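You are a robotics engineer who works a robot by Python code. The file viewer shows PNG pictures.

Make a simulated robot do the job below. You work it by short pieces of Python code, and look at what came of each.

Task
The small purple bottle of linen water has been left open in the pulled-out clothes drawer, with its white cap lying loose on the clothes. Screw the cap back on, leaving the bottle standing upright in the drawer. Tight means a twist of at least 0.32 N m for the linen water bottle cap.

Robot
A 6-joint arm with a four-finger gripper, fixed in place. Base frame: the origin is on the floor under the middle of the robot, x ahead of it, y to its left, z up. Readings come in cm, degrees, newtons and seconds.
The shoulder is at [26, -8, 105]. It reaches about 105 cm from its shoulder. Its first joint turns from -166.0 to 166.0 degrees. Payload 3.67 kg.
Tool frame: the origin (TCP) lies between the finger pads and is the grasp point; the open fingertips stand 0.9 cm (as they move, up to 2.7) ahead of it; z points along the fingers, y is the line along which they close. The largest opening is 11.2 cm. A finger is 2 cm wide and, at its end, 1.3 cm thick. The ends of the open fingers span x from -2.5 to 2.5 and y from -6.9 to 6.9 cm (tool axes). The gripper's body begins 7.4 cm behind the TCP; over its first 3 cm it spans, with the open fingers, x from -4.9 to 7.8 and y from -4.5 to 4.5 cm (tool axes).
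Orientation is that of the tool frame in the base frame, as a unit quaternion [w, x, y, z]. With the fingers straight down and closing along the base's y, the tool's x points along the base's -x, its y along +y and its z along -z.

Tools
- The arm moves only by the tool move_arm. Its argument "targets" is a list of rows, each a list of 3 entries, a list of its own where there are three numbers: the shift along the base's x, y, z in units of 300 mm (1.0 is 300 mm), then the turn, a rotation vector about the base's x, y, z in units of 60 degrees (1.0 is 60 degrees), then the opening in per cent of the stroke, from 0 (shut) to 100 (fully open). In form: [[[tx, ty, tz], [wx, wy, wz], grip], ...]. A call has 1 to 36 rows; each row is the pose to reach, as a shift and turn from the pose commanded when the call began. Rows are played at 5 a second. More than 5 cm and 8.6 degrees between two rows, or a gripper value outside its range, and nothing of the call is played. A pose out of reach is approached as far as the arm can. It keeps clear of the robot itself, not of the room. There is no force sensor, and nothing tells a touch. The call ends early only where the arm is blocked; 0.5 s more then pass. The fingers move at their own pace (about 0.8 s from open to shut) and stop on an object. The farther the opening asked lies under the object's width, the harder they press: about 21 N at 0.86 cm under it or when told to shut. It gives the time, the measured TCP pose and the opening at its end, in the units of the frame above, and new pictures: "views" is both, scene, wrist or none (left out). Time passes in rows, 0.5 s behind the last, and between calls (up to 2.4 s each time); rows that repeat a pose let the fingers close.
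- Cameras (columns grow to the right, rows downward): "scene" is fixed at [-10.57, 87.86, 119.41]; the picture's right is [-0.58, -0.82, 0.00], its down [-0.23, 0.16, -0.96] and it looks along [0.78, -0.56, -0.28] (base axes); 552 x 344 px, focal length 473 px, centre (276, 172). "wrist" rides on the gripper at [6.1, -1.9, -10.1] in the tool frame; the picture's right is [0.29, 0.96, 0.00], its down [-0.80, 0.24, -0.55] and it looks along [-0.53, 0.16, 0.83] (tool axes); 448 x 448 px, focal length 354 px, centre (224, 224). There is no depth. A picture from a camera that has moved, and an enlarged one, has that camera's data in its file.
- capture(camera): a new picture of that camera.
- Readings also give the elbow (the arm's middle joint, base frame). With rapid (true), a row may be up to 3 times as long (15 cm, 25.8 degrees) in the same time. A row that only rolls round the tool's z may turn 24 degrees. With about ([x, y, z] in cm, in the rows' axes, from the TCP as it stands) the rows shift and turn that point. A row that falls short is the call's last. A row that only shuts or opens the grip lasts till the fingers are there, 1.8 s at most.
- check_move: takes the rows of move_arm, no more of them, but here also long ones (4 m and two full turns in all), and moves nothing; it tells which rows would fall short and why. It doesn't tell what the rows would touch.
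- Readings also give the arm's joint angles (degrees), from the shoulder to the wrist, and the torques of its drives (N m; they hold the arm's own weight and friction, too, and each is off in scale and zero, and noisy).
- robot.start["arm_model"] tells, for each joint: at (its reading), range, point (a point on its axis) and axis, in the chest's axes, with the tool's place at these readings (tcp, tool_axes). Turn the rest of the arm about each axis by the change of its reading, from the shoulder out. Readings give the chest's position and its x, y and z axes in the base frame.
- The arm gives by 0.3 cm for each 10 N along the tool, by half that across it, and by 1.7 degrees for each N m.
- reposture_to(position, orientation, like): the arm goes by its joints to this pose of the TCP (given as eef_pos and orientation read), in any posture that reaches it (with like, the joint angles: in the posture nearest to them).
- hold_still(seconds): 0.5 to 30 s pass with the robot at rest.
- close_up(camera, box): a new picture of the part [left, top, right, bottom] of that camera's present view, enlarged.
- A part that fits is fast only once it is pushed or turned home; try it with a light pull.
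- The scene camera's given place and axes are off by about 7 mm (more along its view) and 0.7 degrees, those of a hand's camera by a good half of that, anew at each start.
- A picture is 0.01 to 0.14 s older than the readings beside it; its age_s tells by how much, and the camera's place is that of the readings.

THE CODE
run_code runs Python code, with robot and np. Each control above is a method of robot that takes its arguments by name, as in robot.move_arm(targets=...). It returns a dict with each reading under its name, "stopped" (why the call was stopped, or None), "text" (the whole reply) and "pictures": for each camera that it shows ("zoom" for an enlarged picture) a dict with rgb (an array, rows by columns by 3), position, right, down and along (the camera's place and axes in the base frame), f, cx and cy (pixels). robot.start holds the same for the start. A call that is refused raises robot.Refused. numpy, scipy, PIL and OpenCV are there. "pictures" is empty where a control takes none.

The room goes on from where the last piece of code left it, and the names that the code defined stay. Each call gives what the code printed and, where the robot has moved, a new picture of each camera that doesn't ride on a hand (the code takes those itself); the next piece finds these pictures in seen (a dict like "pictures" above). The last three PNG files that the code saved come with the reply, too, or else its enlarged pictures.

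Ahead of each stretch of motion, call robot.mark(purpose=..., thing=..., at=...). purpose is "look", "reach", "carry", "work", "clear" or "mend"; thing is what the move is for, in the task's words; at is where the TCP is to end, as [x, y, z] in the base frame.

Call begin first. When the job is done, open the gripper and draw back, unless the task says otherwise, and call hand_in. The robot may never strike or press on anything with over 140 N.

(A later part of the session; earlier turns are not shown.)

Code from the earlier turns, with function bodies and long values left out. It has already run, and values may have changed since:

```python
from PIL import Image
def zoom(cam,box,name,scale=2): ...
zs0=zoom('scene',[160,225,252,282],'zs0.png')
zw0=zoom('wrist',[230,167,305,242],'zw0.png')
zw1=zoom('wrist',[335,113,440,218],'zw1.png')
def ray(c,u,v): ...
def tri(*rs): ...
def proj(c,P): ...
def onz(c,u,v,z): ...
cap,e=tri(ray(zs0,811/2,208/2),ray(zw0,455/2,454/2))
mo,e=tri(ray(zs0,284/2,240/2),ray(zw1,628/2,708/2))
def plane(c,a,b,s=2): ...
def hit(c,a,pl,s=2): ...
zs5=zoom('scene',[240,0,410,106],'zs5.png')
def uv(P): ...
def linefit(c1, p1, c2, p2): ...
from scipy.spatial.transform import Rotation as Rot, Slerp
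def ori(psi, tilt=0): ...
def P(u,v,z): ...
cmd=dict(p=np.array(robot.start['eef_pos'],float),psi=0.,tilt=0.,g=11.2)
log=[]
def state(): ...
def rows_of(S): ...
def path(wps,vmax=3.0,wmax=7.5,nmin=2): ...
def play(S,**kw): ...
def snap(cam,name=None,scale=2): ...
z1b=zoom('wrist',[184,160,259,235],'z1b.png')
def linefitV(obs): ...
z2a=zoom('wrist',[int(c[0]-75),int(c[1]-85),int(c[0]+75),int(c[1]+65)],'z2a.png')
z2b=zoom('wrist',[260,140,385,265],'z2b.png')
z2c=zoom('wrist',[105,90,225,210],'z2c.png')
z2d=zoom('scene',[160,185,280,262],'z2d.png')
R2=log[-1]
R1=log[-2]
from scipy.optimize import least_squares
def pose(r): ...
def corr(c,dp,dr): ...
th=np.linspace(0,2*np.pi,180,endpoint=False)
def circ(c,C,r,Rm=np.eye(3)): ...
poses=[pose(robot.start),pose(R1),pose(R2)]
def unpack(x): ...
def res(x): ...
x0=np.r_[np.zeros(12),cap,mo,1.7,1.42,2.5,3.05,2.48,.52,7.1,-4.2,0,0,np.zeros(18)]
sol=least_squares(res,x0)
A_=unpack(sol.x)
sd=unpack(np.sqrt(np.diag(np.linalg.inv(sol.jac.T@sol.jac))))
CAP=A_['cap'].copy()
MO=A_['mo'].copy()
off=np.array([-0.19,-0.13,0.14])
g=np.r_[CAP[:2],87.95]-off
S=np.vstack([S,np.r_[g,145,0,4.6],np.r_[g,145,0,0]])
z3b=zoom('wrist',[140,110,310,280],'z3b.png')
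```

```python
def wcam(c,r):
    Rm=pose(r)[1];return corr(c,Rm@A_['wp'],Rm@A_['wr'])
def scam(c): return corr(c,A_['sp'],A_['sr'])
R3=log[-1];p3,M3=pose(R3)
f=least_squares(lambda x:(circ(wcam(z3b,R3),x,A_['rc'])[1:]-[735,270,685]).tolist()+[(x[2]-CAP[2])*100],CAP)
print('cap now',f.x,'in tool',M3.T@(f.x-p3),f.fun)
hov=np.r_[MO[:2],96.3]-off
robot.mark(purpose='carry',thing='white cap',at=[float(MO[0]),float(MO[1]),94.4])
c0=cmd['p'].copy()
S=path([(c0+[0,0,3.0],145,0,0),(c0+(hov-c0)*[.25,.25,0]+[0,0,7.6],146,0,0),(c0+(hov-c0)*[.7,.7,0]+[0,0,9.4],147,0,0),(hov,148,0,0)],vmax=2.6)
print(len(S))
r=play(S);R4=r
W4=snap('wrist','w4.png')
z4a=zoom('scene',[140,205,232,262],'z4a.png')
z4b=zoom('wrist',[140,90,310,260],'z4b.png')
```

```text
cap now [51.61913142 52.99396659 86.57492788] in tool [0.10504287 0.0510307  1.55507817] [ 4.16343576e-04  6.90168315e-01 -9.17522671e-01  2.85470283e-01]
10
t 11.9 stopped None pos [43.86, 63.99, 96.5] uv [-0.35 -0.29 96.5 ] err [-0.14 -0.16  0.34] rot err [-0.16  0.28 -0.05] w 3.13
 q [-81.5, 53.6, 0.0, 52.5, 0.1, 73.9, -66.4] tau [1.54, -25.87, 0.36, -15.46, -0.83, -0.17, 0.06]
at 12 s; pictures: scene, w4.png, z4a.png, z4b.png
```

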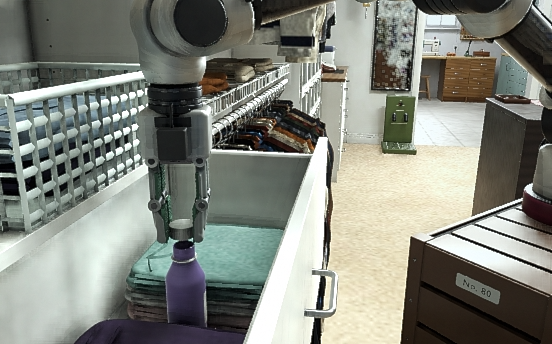

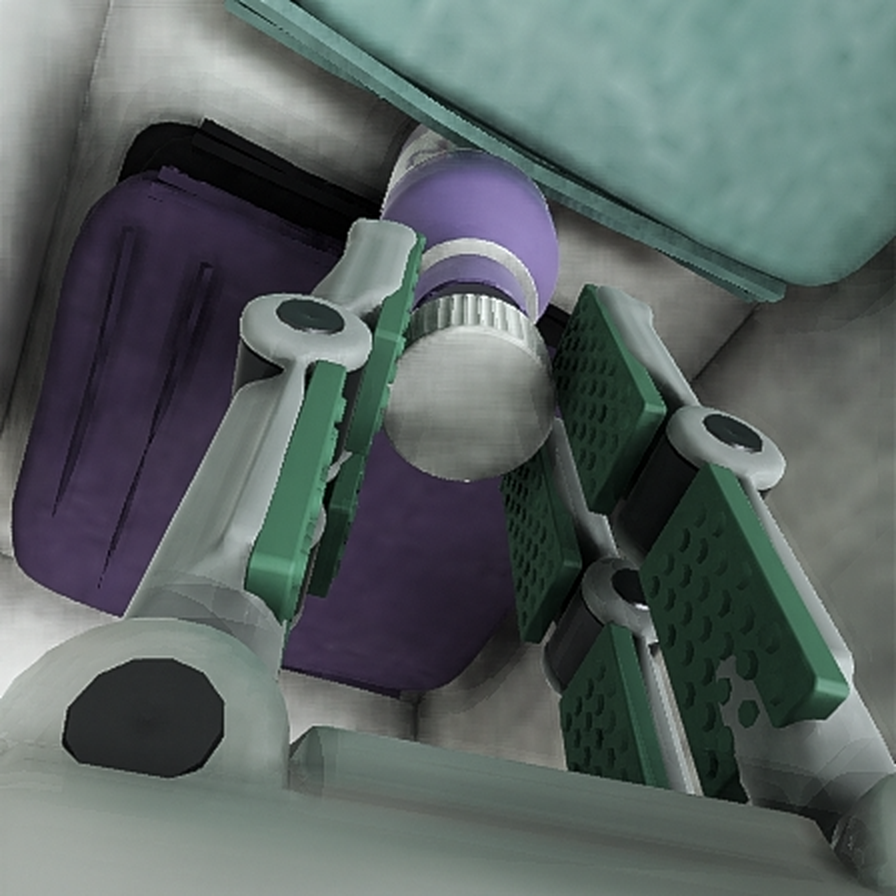

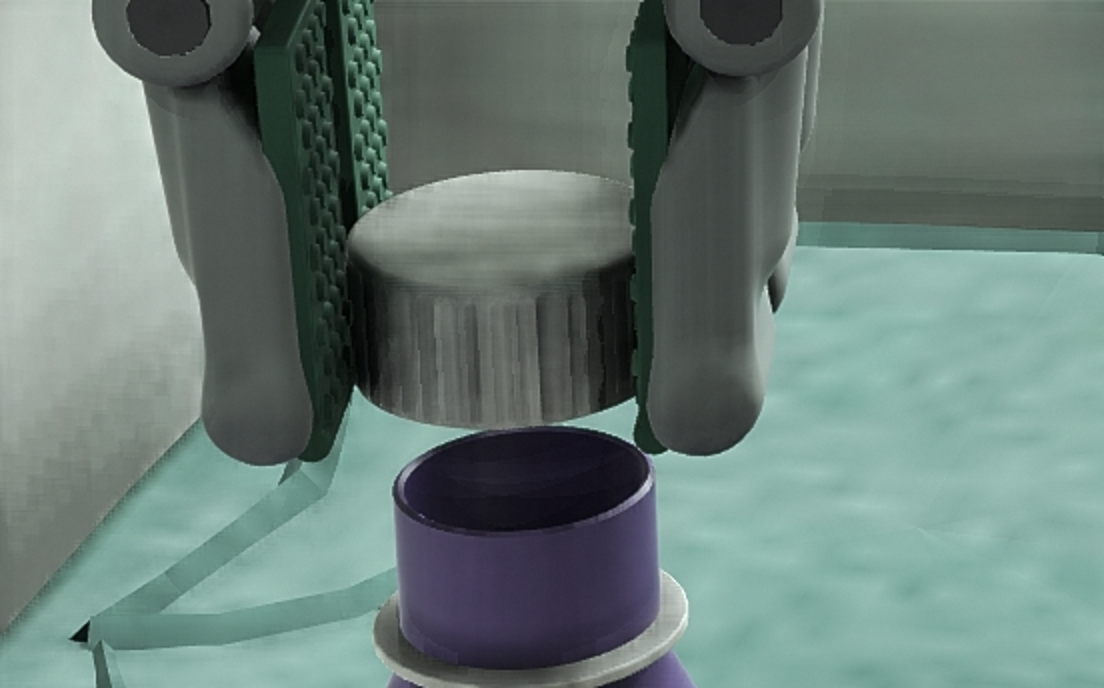

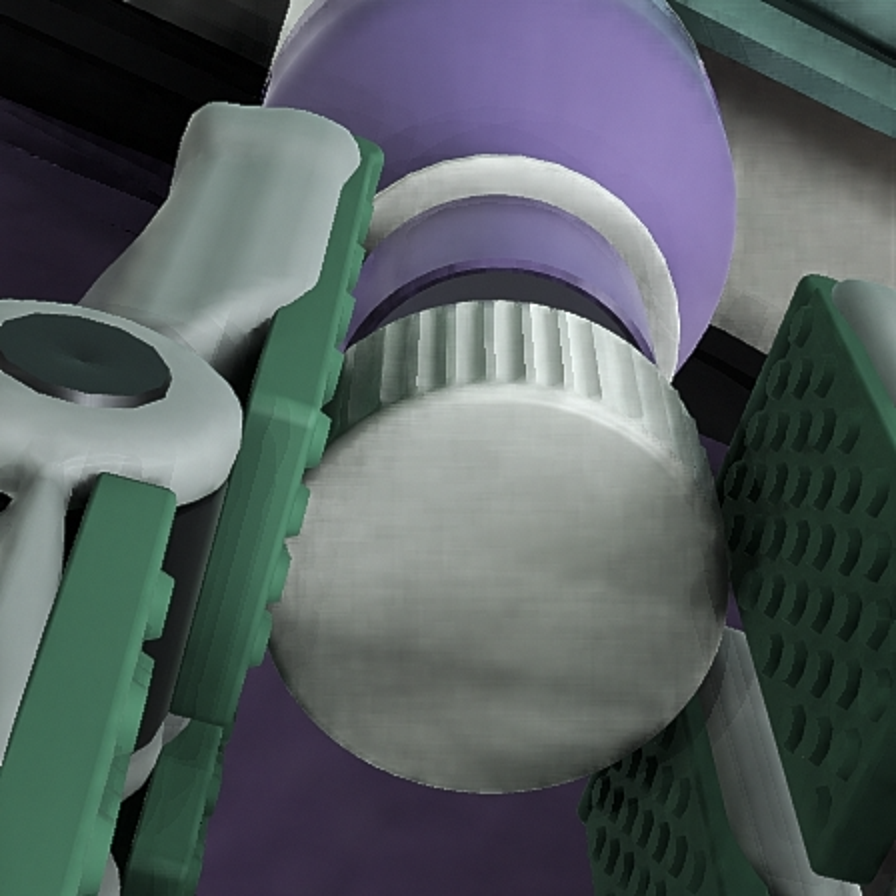

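```python
from PIL import ImageDraw
th2=np.linspace(0,2*np.pi,720)
def cpts(c,C,r): return proj(c,np.asarray(C)+r*np.stack([np.cos(th2),np.sin(th2),0*th2],1))*2
def cd(c,C,r,pts):
    p=cpts(c,C,r);ctr=p.mean(0);out=[]
    for q in pts:
        q=np.array(q,float);i=np.argmin(np.linalg.norm(p-q,axis=1));t=p[(i+1)%719]-p[i-1];n=np.array([t[1],-t[0]])/np.linalg.norm(t)
        out.append((q-p[i])@n)
    return np.array(out)
def overlay(c,circles,name):
    im=Image.fromarray(c['rgb']);im=im.resize((im.width*2,im.height*2),Image.BICUBIC);d=ImageDraw.Draw(im)
    for C,r,col in circles:
        for q in cpts(c,C,r)[::8]: d.ellipse([q[0]-1,q[1]-1,q[0]+1,q[1]+1],fill=col)
    im.save(name)
cw=wcam(z4b,R4);cs=scam(z4a);p4,M4=pose(R4)
def r2(x):
    C=x[:3];m=x[3:6];h=x[6]
    o=[cd(cw,C,1.7,[(729,570),(490,794),(330,730),(640,745),(490,379)]),cd(cw,C-[0,0,h],1.7,[(345,352),(420,310),(500,299),(600,324)]),
       cd(cw,m,1.4,[(400,282),(490,258),(580,278),(630,320)]),
       (circ(cs,m,1.4)-[393,655,425,538]),circ(cs,C,1.7)[[0,2]]-[346,169],circ(cs,C-[0,0,h],1.7)[[3]]-[427],[(h-1.58)/.03]]
    return np.concatenate(o)
f=least_squares(r2,np.r_[p4+M4@[.1,.05,1.55],MO,1.58],diff_step=1e-5);print(f.x.round(2),f.fun.round(1))
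C4=f.x[:3];m4=f.x[3:6];print('cap in tool',M4.T@(C4-p4),'cap-mouth',C4-m4,'tcp axis - mouth',p4+M4@[0,0,3]-m4)
overlay(cw,[(C4,1.7,'red'),(C4-[0,0,f.x[6]],1.7,'red'),(m4,1.4,'yellow'),(m4-[0,0,1.6],1.4,'yellow')],'o1.png')
overlay(cs,[(C4,1.7,'red'),(C4-[0,0,f.x[6]],1.7,'red'),(m4,1.4,'yellow'),(m4-[0,0,1.6],1.4,'yellow')],'o2.png')
T0=np.array([robot.capture(camera='scene').get('joint torques',[0]*7) for _ in range(3)]);print(T0)
```

```text
[43.84 64.11 95.01 43.88 64.02 92.06  1.46] [ 4.4 -1.8  5.   2.8 -1.3  1.7  0.7  1.2  1.6 -4.   0.7  1.2  1.8 -2.2
 -3.3  1.1 -0.3 -3.2  4.6 -1.1 -3.9]
cap in tool [-0.07623485 -0.09385624  1.49250432] cap-mouth [-0.03856396  0.08362611  2.9429373 ] tcp axis - mouth [-0.03121101 -0.04051072  1.43572135]
[[0 0 0 0 0 0 0]
 [0 0 0 0 0 0 0]
 [0 0 0 0 0 0 0]]
at 12 s; pictures: o1.png, o2.png
```

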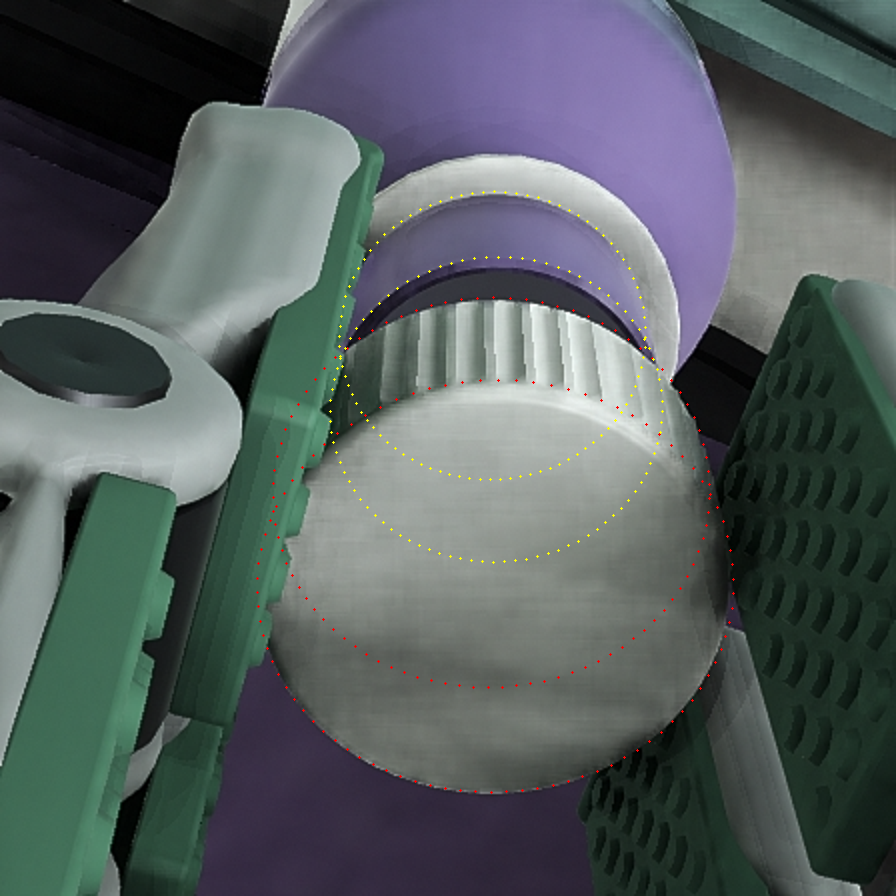

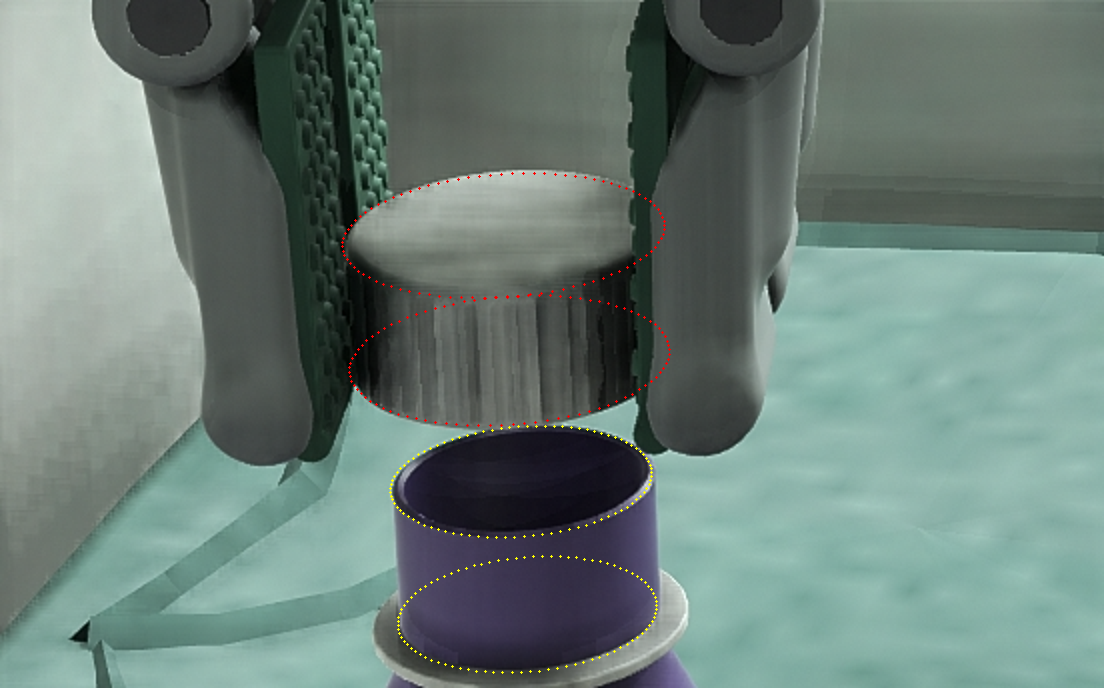

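```python
ax=cmd['p'][:2]+np.array([0.0,-0.05])
robot.mark(purpose='carry',thing='white cap',at=[43.86,63.97,94.1])
S=path([(np.r_[ax,93.8],148,0,0)],vmax=0.6)
r=play(S);R5=r
z5a=zoom('scene',[140,215,232,272],'z5a.png')
z5b=zoom('wrist',[140,90,310,260],'z5b.png')
```

```text
t 13.6 stopped None pos [43.76, 63.92, 94.12] uv [-0.33 -0.41 94.12] err [-0.24 -0.18  0.32] rot err [-0.08  0.14 -0.16] w 3.13
 q [-81.5, 54.2, 0.0, 54.9, 0.1, 70.9, -66.3] tau [0.37, -23.69, 0.79, -14.63, -0.87, 0.05, 0.13]
at 14 s; pictures: scene, z5a.png, z5b.png
```

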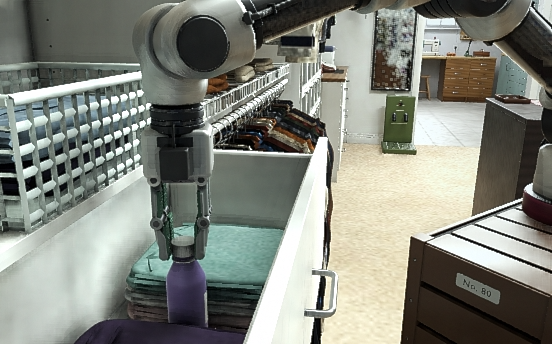

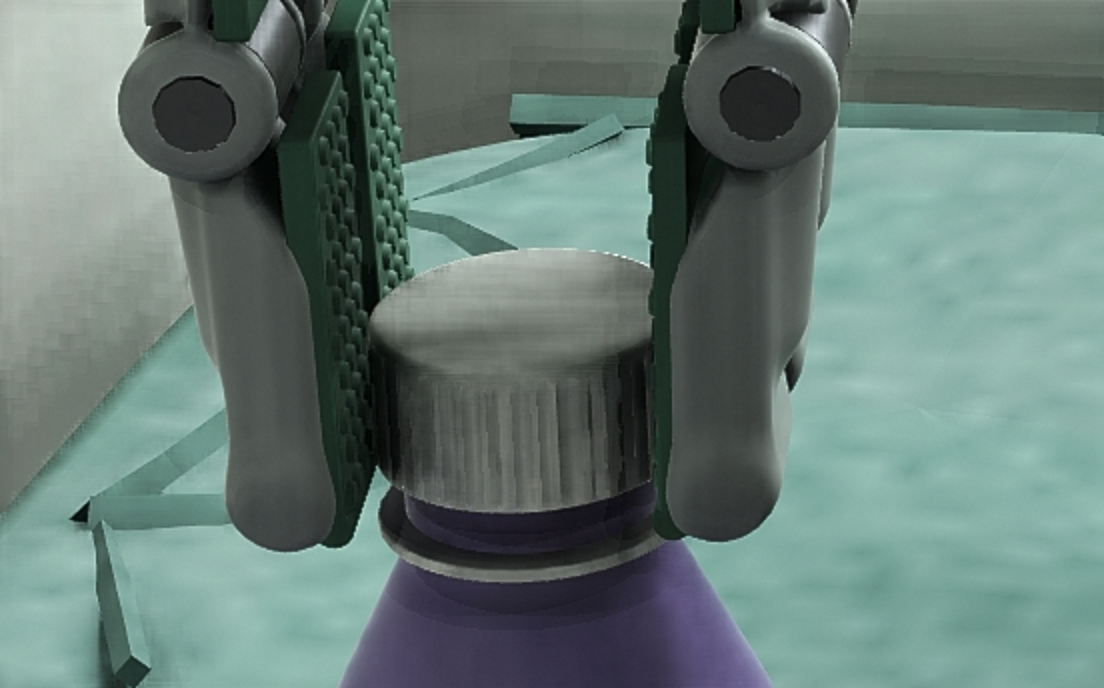

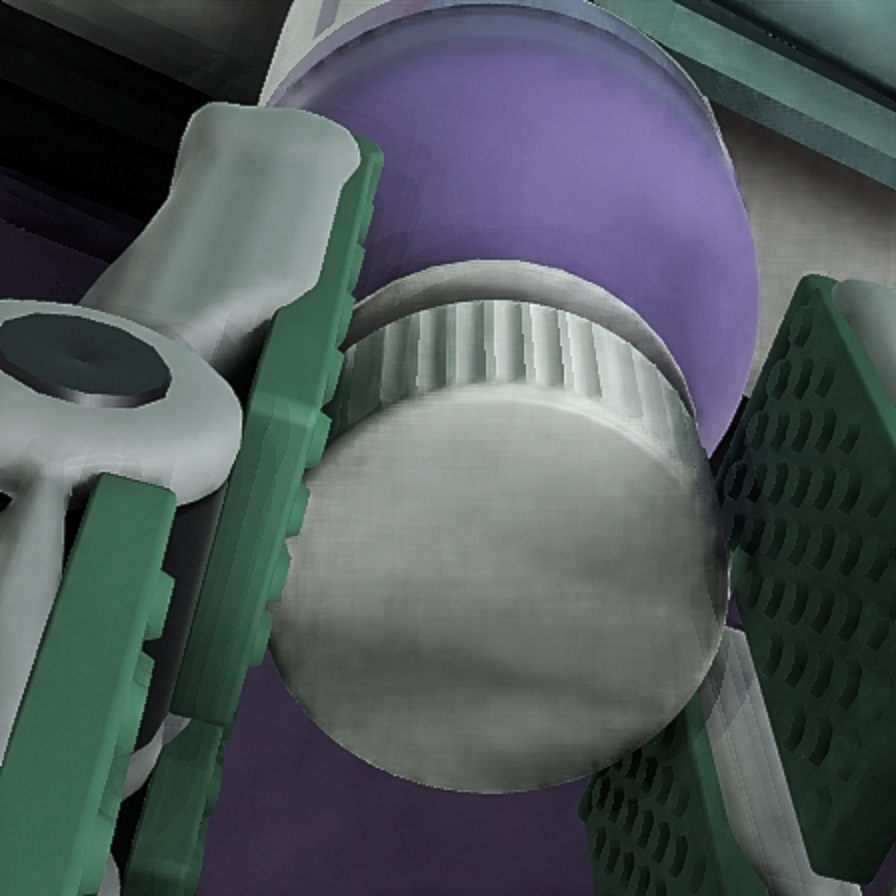

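```python
ax=cmd['p'][:2]+np.array([0.03,0.04])
zl0=zoom('scene',[130,235,250,335],'zl0.png')
robot.mark(purpose='work',thing='white cap',at=[43.82,63.97,93.8])
S=[np.r_[ax,93.65,146,0,0],np.r_[ax,93.52,141,0,0],np.r_[ax,93.45,134,0,0],np.r_[ax,93.42,128,0,0]]
r=play(S);R6=r
z6a=zoom('scene',[140,215,232,272],'z6a.png')
z6b=zoom('wrist',[140,90,310,260],'z6b.png')
```

```text
t 14.7 stopped None pos [43.75, 64.1, 94.11] uv [-0.19 -0.29 94.11] err [-0.28 -0.04  0.69] rot err [0.26 0.   0.05] w 3.14
 q [-81.5, 54.3, 0.0, 54.9, 0.0, 70.5, -46.6] tau [1.33, -20.54, 0.44, -9.52, -0.34, -0.11, 0.1]
at 15 s; pictures: scene, zl0.png, z6a.png, z6b.png
```

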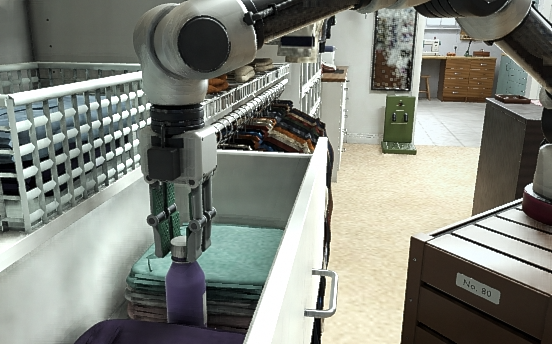

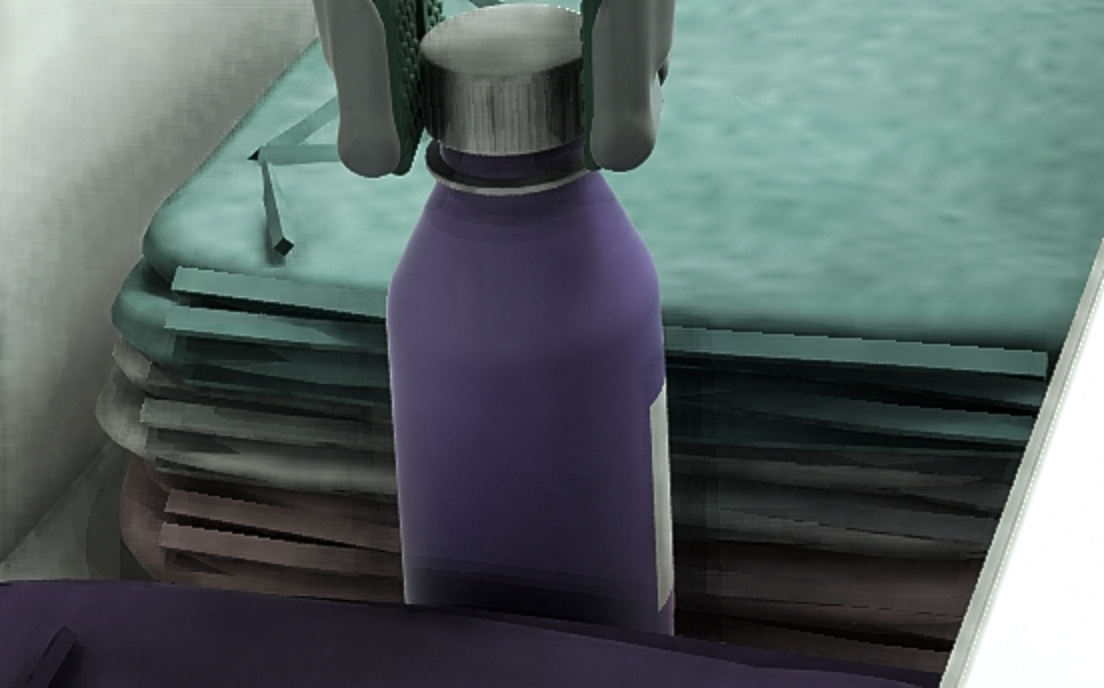

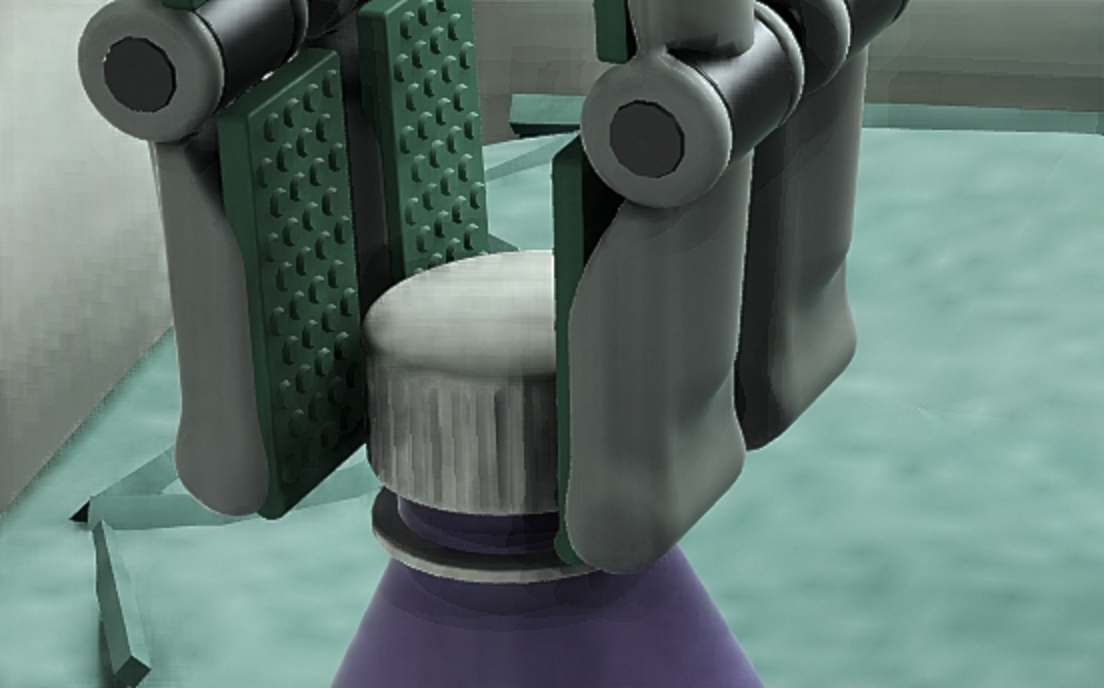

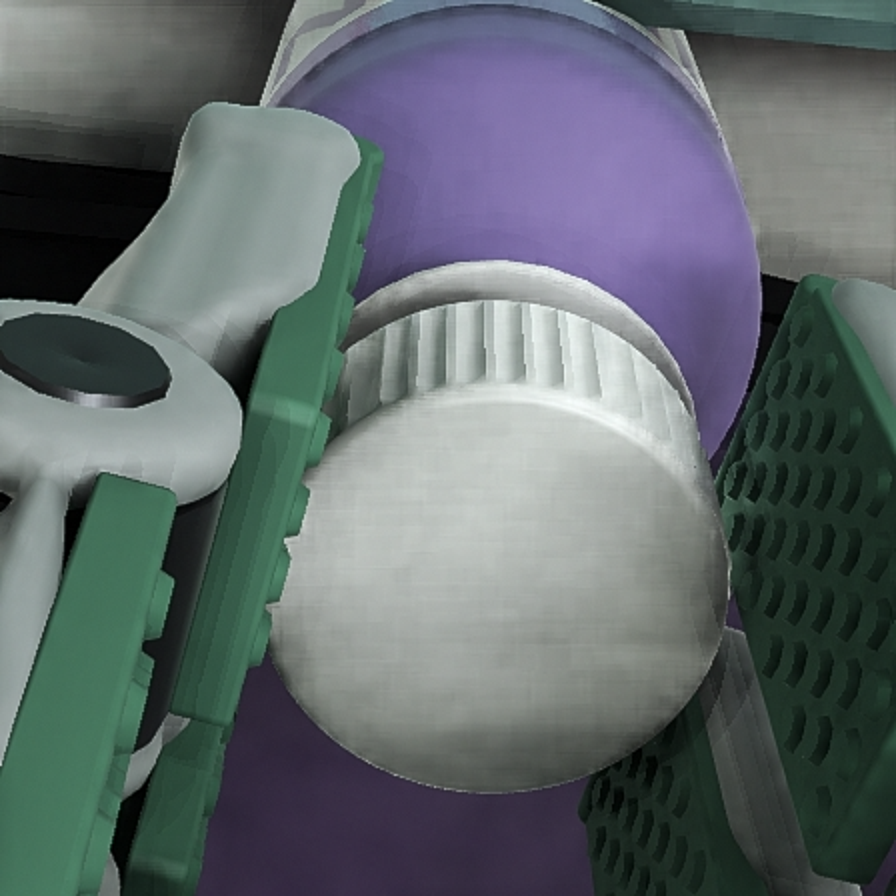

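```python
def roll(psi1,step=18,g=None):
    d=psi1-cmd['psi'];n=int(np.ceil(abs(d)/step))+1;x=np.arange(1,n+1.);k=min(1.5,n/2)
    s=np.where(x<k,x*x/(2*k),np.where(x>n-k,n-k-(n-x)**2/(2*k),x-k/2))/(n-k)
    return [np.r_[cmd['p'],cmd['psi']+d*a,0,cmd['g'] if g is None else g] for a in s]
S=roll(-86);print(len(S),robot.check_move(targets=rows_of(S))['text'])
robot.mark(purpose='work',thing='white cap',at=[43.8,64.0,93.9])
r=play(S);R7=r
z7a=zoom('scene',[140,215,232,272],'z7a.png')
z7b=zoom('wrist',[140,90,310,260],'z7b.png')
zl1=zoom('scene',[130,235,250,335],'zl1.png')
```

```text
13 every row is in reach
t 17.6 stopped None pos [43.69, 63.86, 93.75] uv [-0.32 -0.5  93.75] err [-0.34 -0.28  0.33] rot err [-0.01  0.16  0.3 ] w 3.14
 q [-81.5, 54.5, 0.0, 54.8, 0.0, 70.7, 167.2] tau [2.32, -22.64, 0.56, -12.45, -0.67, -0.36, 0.07]
at 18 s; pictures: scene, z7a.png, z7b.png, zl1.png
```

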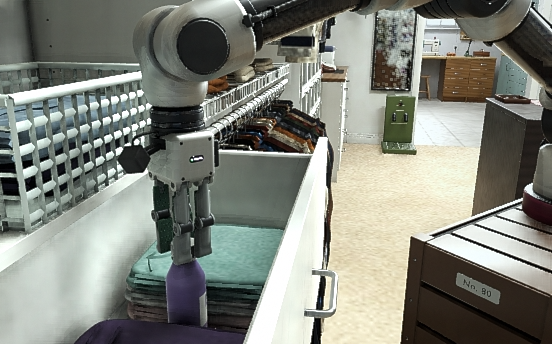

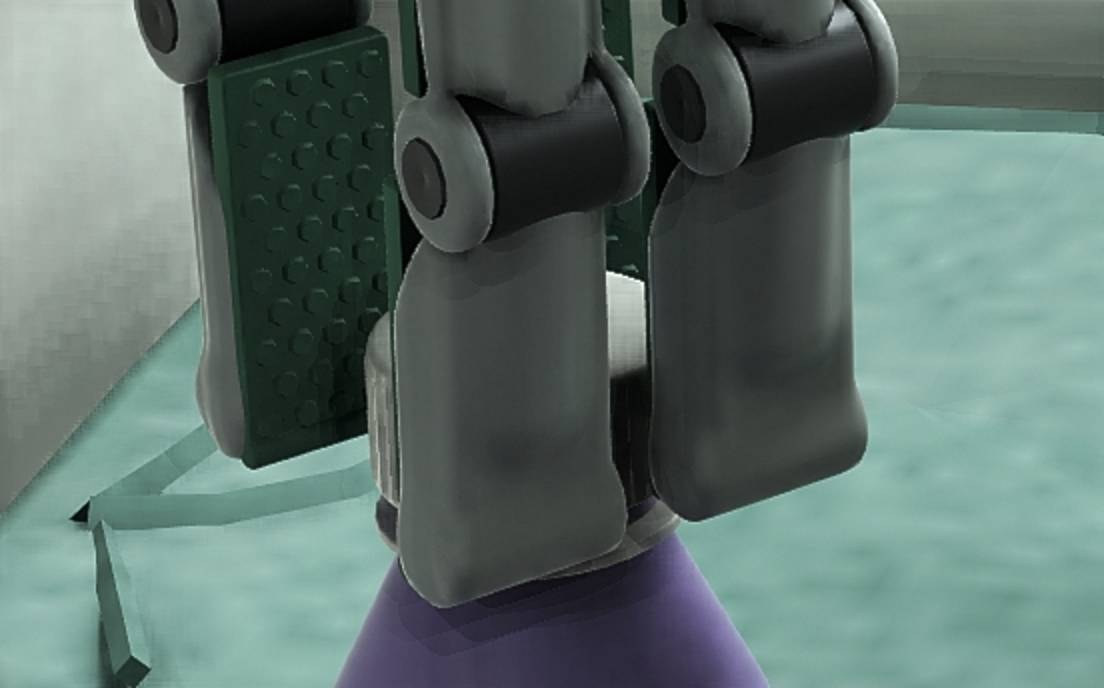

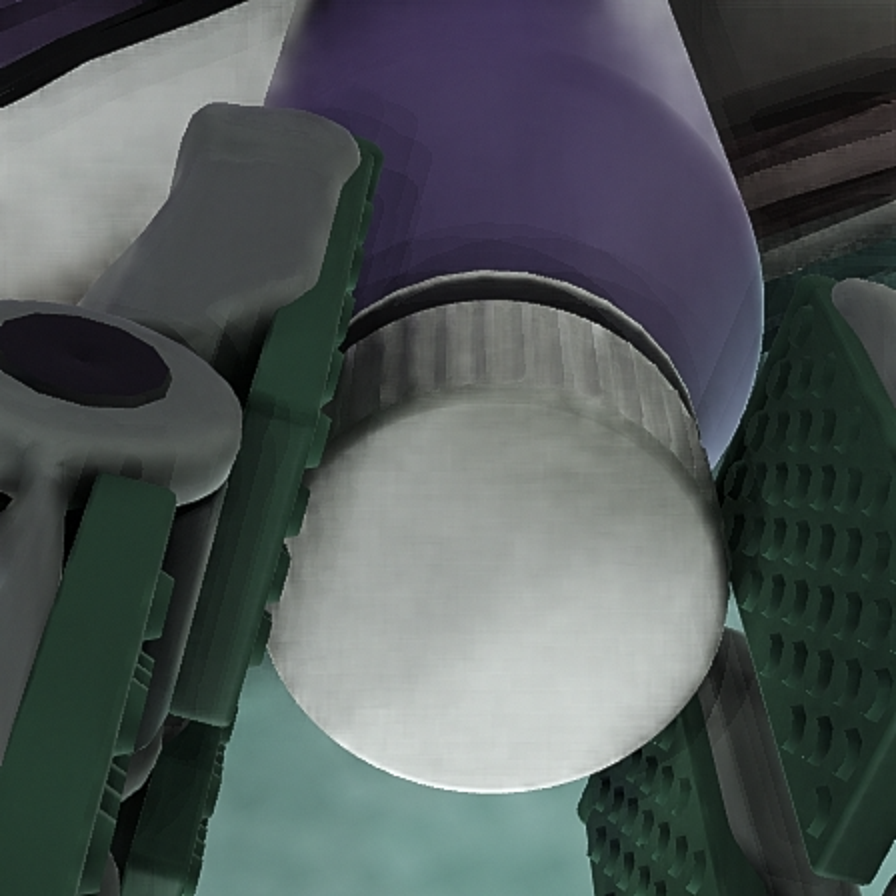

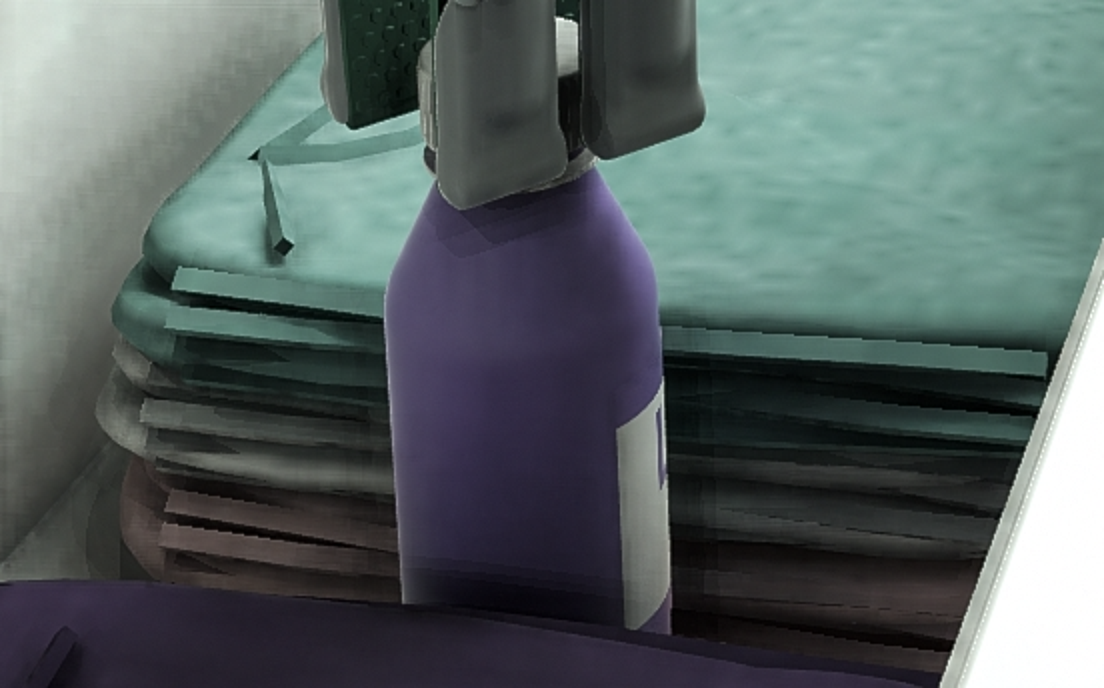

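```python
robot.mark(purpose='work',thing='white cap',at=[43.8,64.0,93.55])
p0=cmd['p'].copy();p1=np.r_[p0[:2]+[0.02,0.02],93.22]
S=[np.r_[p0,-86,0,4.8]]+roll(142,step=22,g=4.8)[:-1]
last=S[-1][3];print([round(s[3]) for s in S])
S+=[np.r_[(p0+p1)/2,min(last+8,148),0,4.8],np.r_[p1,148,0,4.8],np.r_[p1,148,0,4.8],np.r_[p1,148,0,0]]
print([round(s[3]) for s in S]);print(robot.check_move(targets=rows_of(S))['text'])
r=play(S);R8=r
z8a=zoom('scene',[140,215,232,272],'z8a.png')
z8b=zoom('wrist',[140,90,310,260],'z8b.png')
zl2=zoom('scene',[130,235,250,335],'zl2.png')
W8=snap('wrist')
```

```text
[-86, -79, -59, -37, -15, 6, 28, 50, 71, 93, 115, 135]
[-86, -79, -59, -37, -15, 6, 28, 50, 71, 93, 115, 135, 143, 148, 148, 148]
every row is in reach
t 22.3 stopped None pos [43.85, 63.89, 93.39] uv [-0.41 -0.37 93.39] err [-0.2  -0.27  0.17] rot err [0.03 0.11 0.31] w 3.14
 q [-81.4, 54.7, 0.0, 55.1, 0.1, 70.2, -66.8] tau [1.16, -25.44, 0.53, -16.62, -0.86, -0.29, 0.19]
at 22 s; pictures: scene, z8a.png, z8b.png, zl2.png
```

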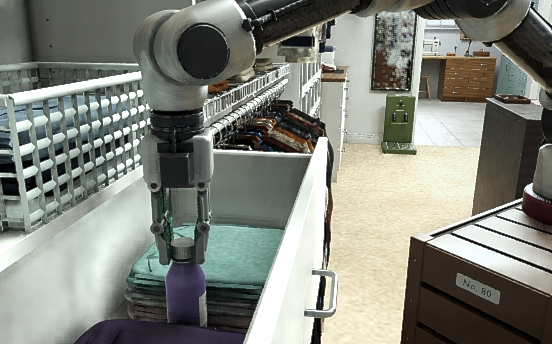

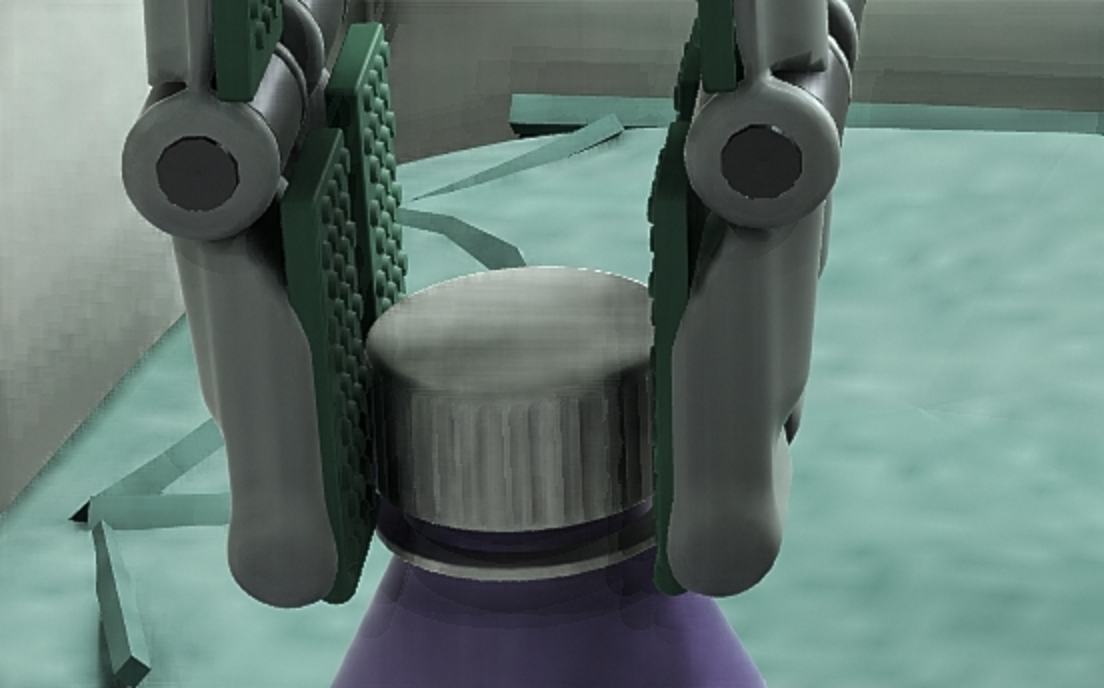

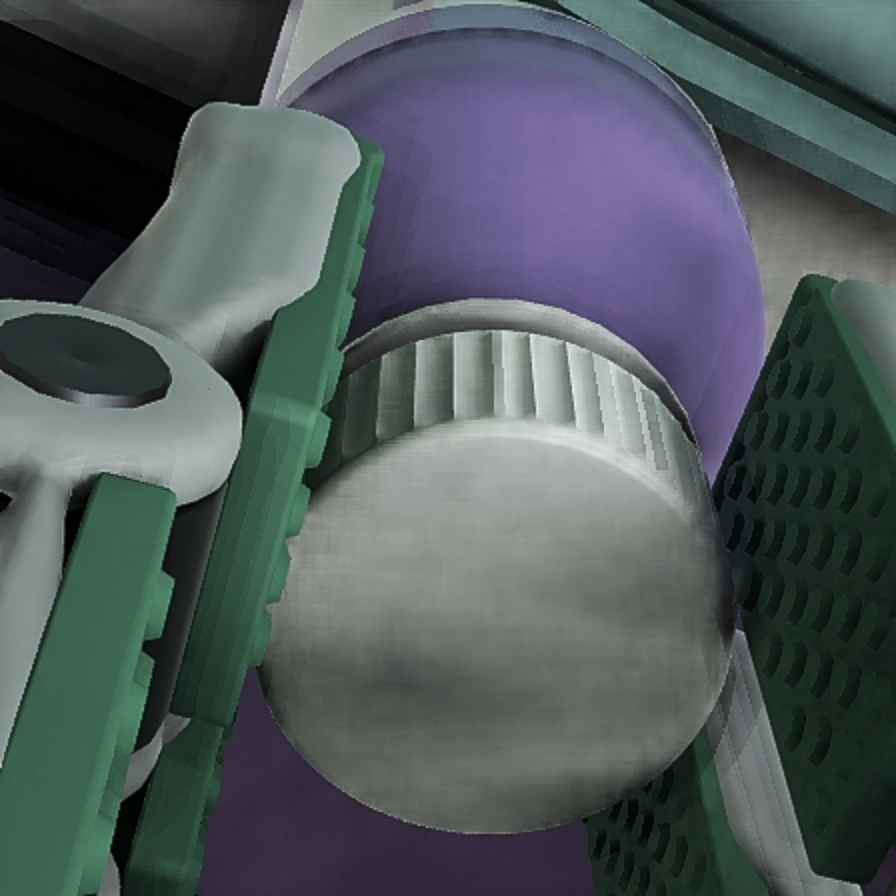

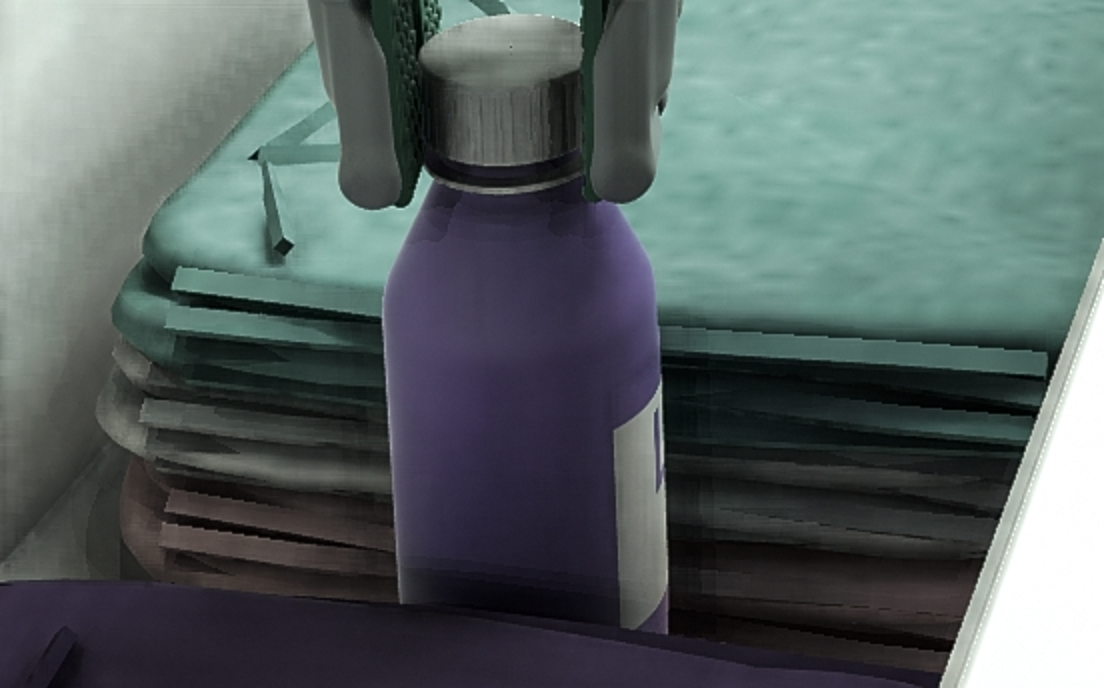

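```python
robot.mark(purpose='work',thing='white cap',at=[43.8,64.0,93.25])
xy=cmd['p'][:2].copy()
S=[np.r_[xy,92.85,148,0,0],np.r_[xy,92.4,146,0,0],np.r_[xy,92.2,139,0,0]]
S+=[np.r_[xy,92.2,a,0,0] for a in (127,113,99,85,71,58,48)]
r=play(S);R9=r
z9a=zoom('scene',[140,215,232,272],'z9a.png')
z9b=zoom('wrist',[140,90,310,260],'z9b.png')
zl3=zoom('scene',[130,235,250,335],'zl3.png')
```

```text
t 24.7 stopped None pos [43.91, 64.26, 93.34] uv [-1.900e-01 -6.000e-02  9.334e+01] err [-0.14  0.1   1.14] rot err [ 0.3  -0.12  0.41] w 3.14
 q [-81.5, 55.0, 0.0, 54.7, -0.1, 70.0, 33.0] tau [1.21, -15.29, 1.19, -4.24, 0.46, 0.08, 0.07]
at 25 s; pictures: scene, z9a.png, z9b.png, zl3.png
```

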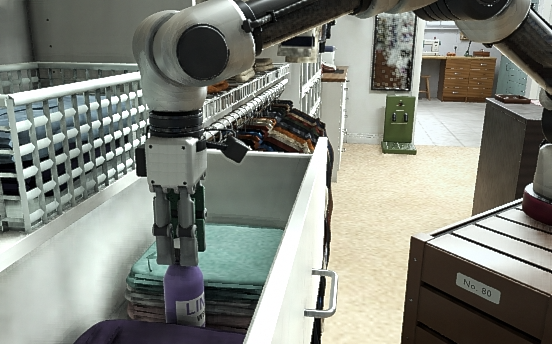

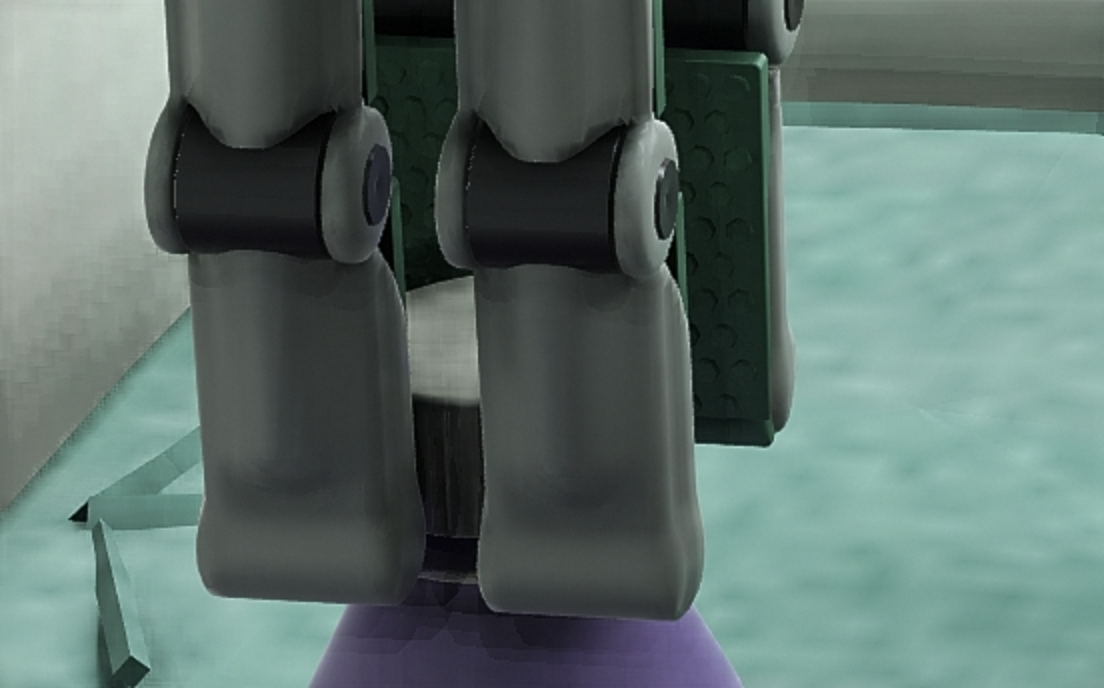

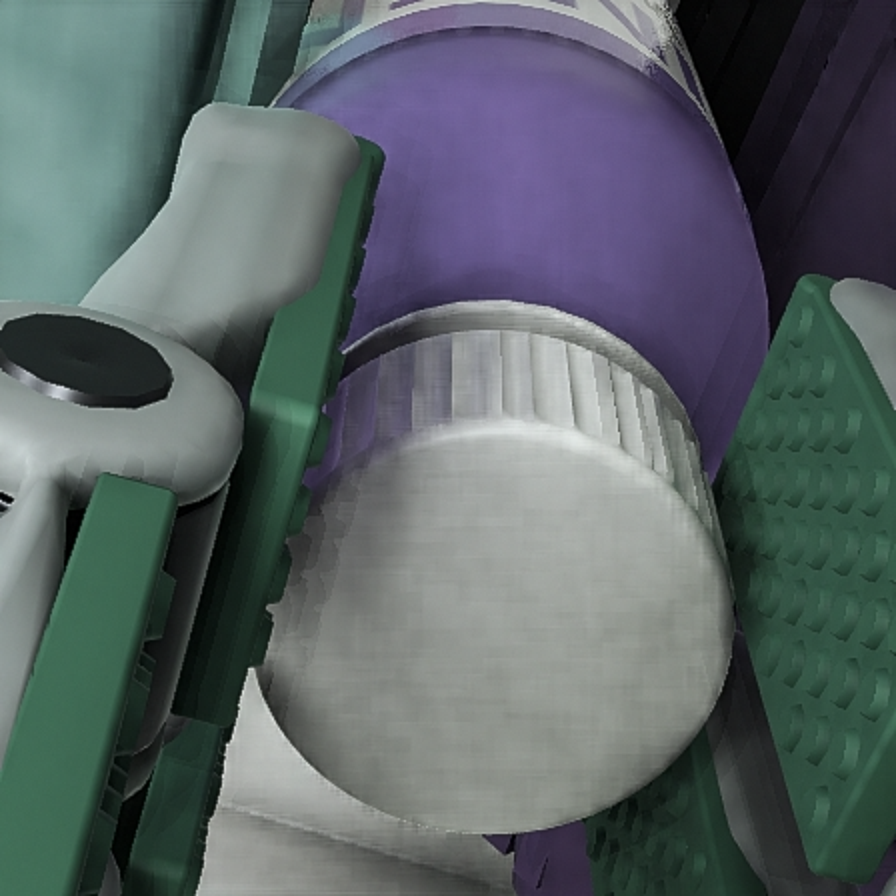

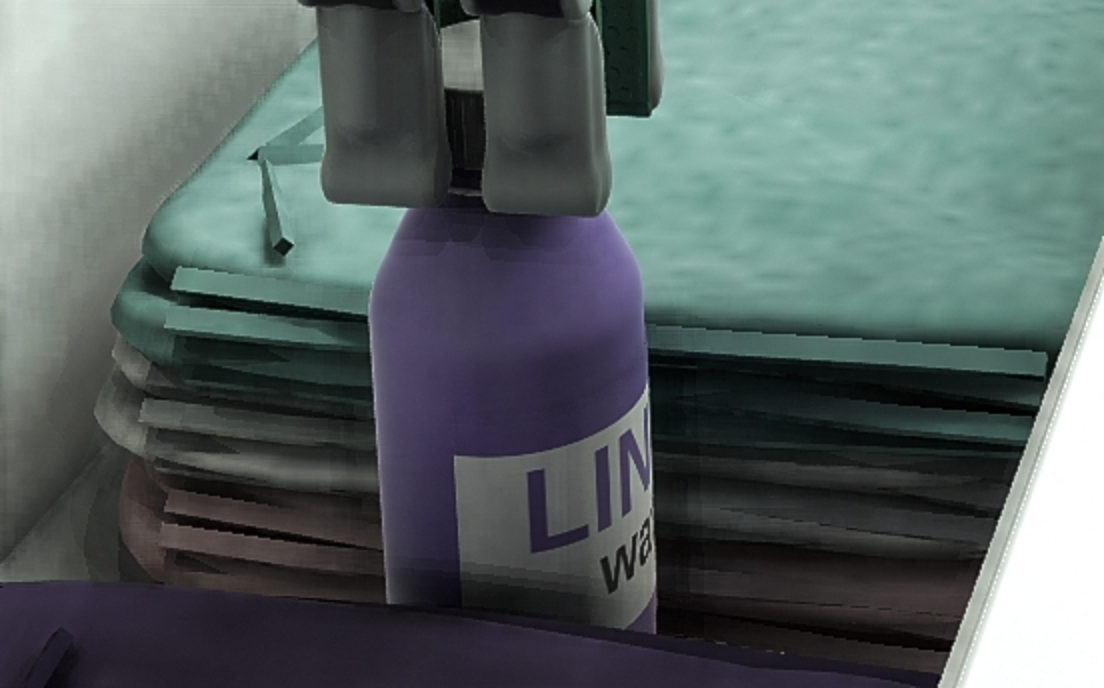

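```python
za=zoom('wrist',[175,30,295,150],'za.png')
W9=snap('wrist')
robot.mark(purpose='work',thing='white cap',at=[43.85,64.1,93.25])
xy=cmd['p'][:2]+np.array([-0.04,-0.15])
S=[np.r_[(xy+cmd['p'][:2])/2,91.95,48,0,0],np.r_[xy,91.75,47,0,0]]+[np.r_[xy,91.75,a,0,0] for a in (43,37,31,25,20,16,13,11)]
r=play(S);R10=r
zb=zoom('wrist',[175,30,295,150],'zb.png')
z10b=zoom('wrist',[140,90,310,260],'z10b.png')
zl4=zoom('scene',[130,235,250,335],'zl4.png')
W10=snap('wrist')
Image.fromarray(np.hstack([za['rgb'],zb['rgb']])).resize((1344,672),Image.BICUBIC).save('ab.png')
```

```text
t 26.9 stopped None pos [43.83, 63.95, 93.4] uv [-0.36 -0.34 93.4 ] err [-0.18 -0.06  1.65] rot err [ 0.38 -0.31  0.59] w 3.14
 q [-81.5, 54.6, 0.0, 55.5, -0.2, 69.5, 70.0] tau [0.46, -10.36, 0.49, -0.48, 0.96, -0.06, 0.13]
at 27 s; pictures: scene, z10b.png, zl4.png, ab.png
```

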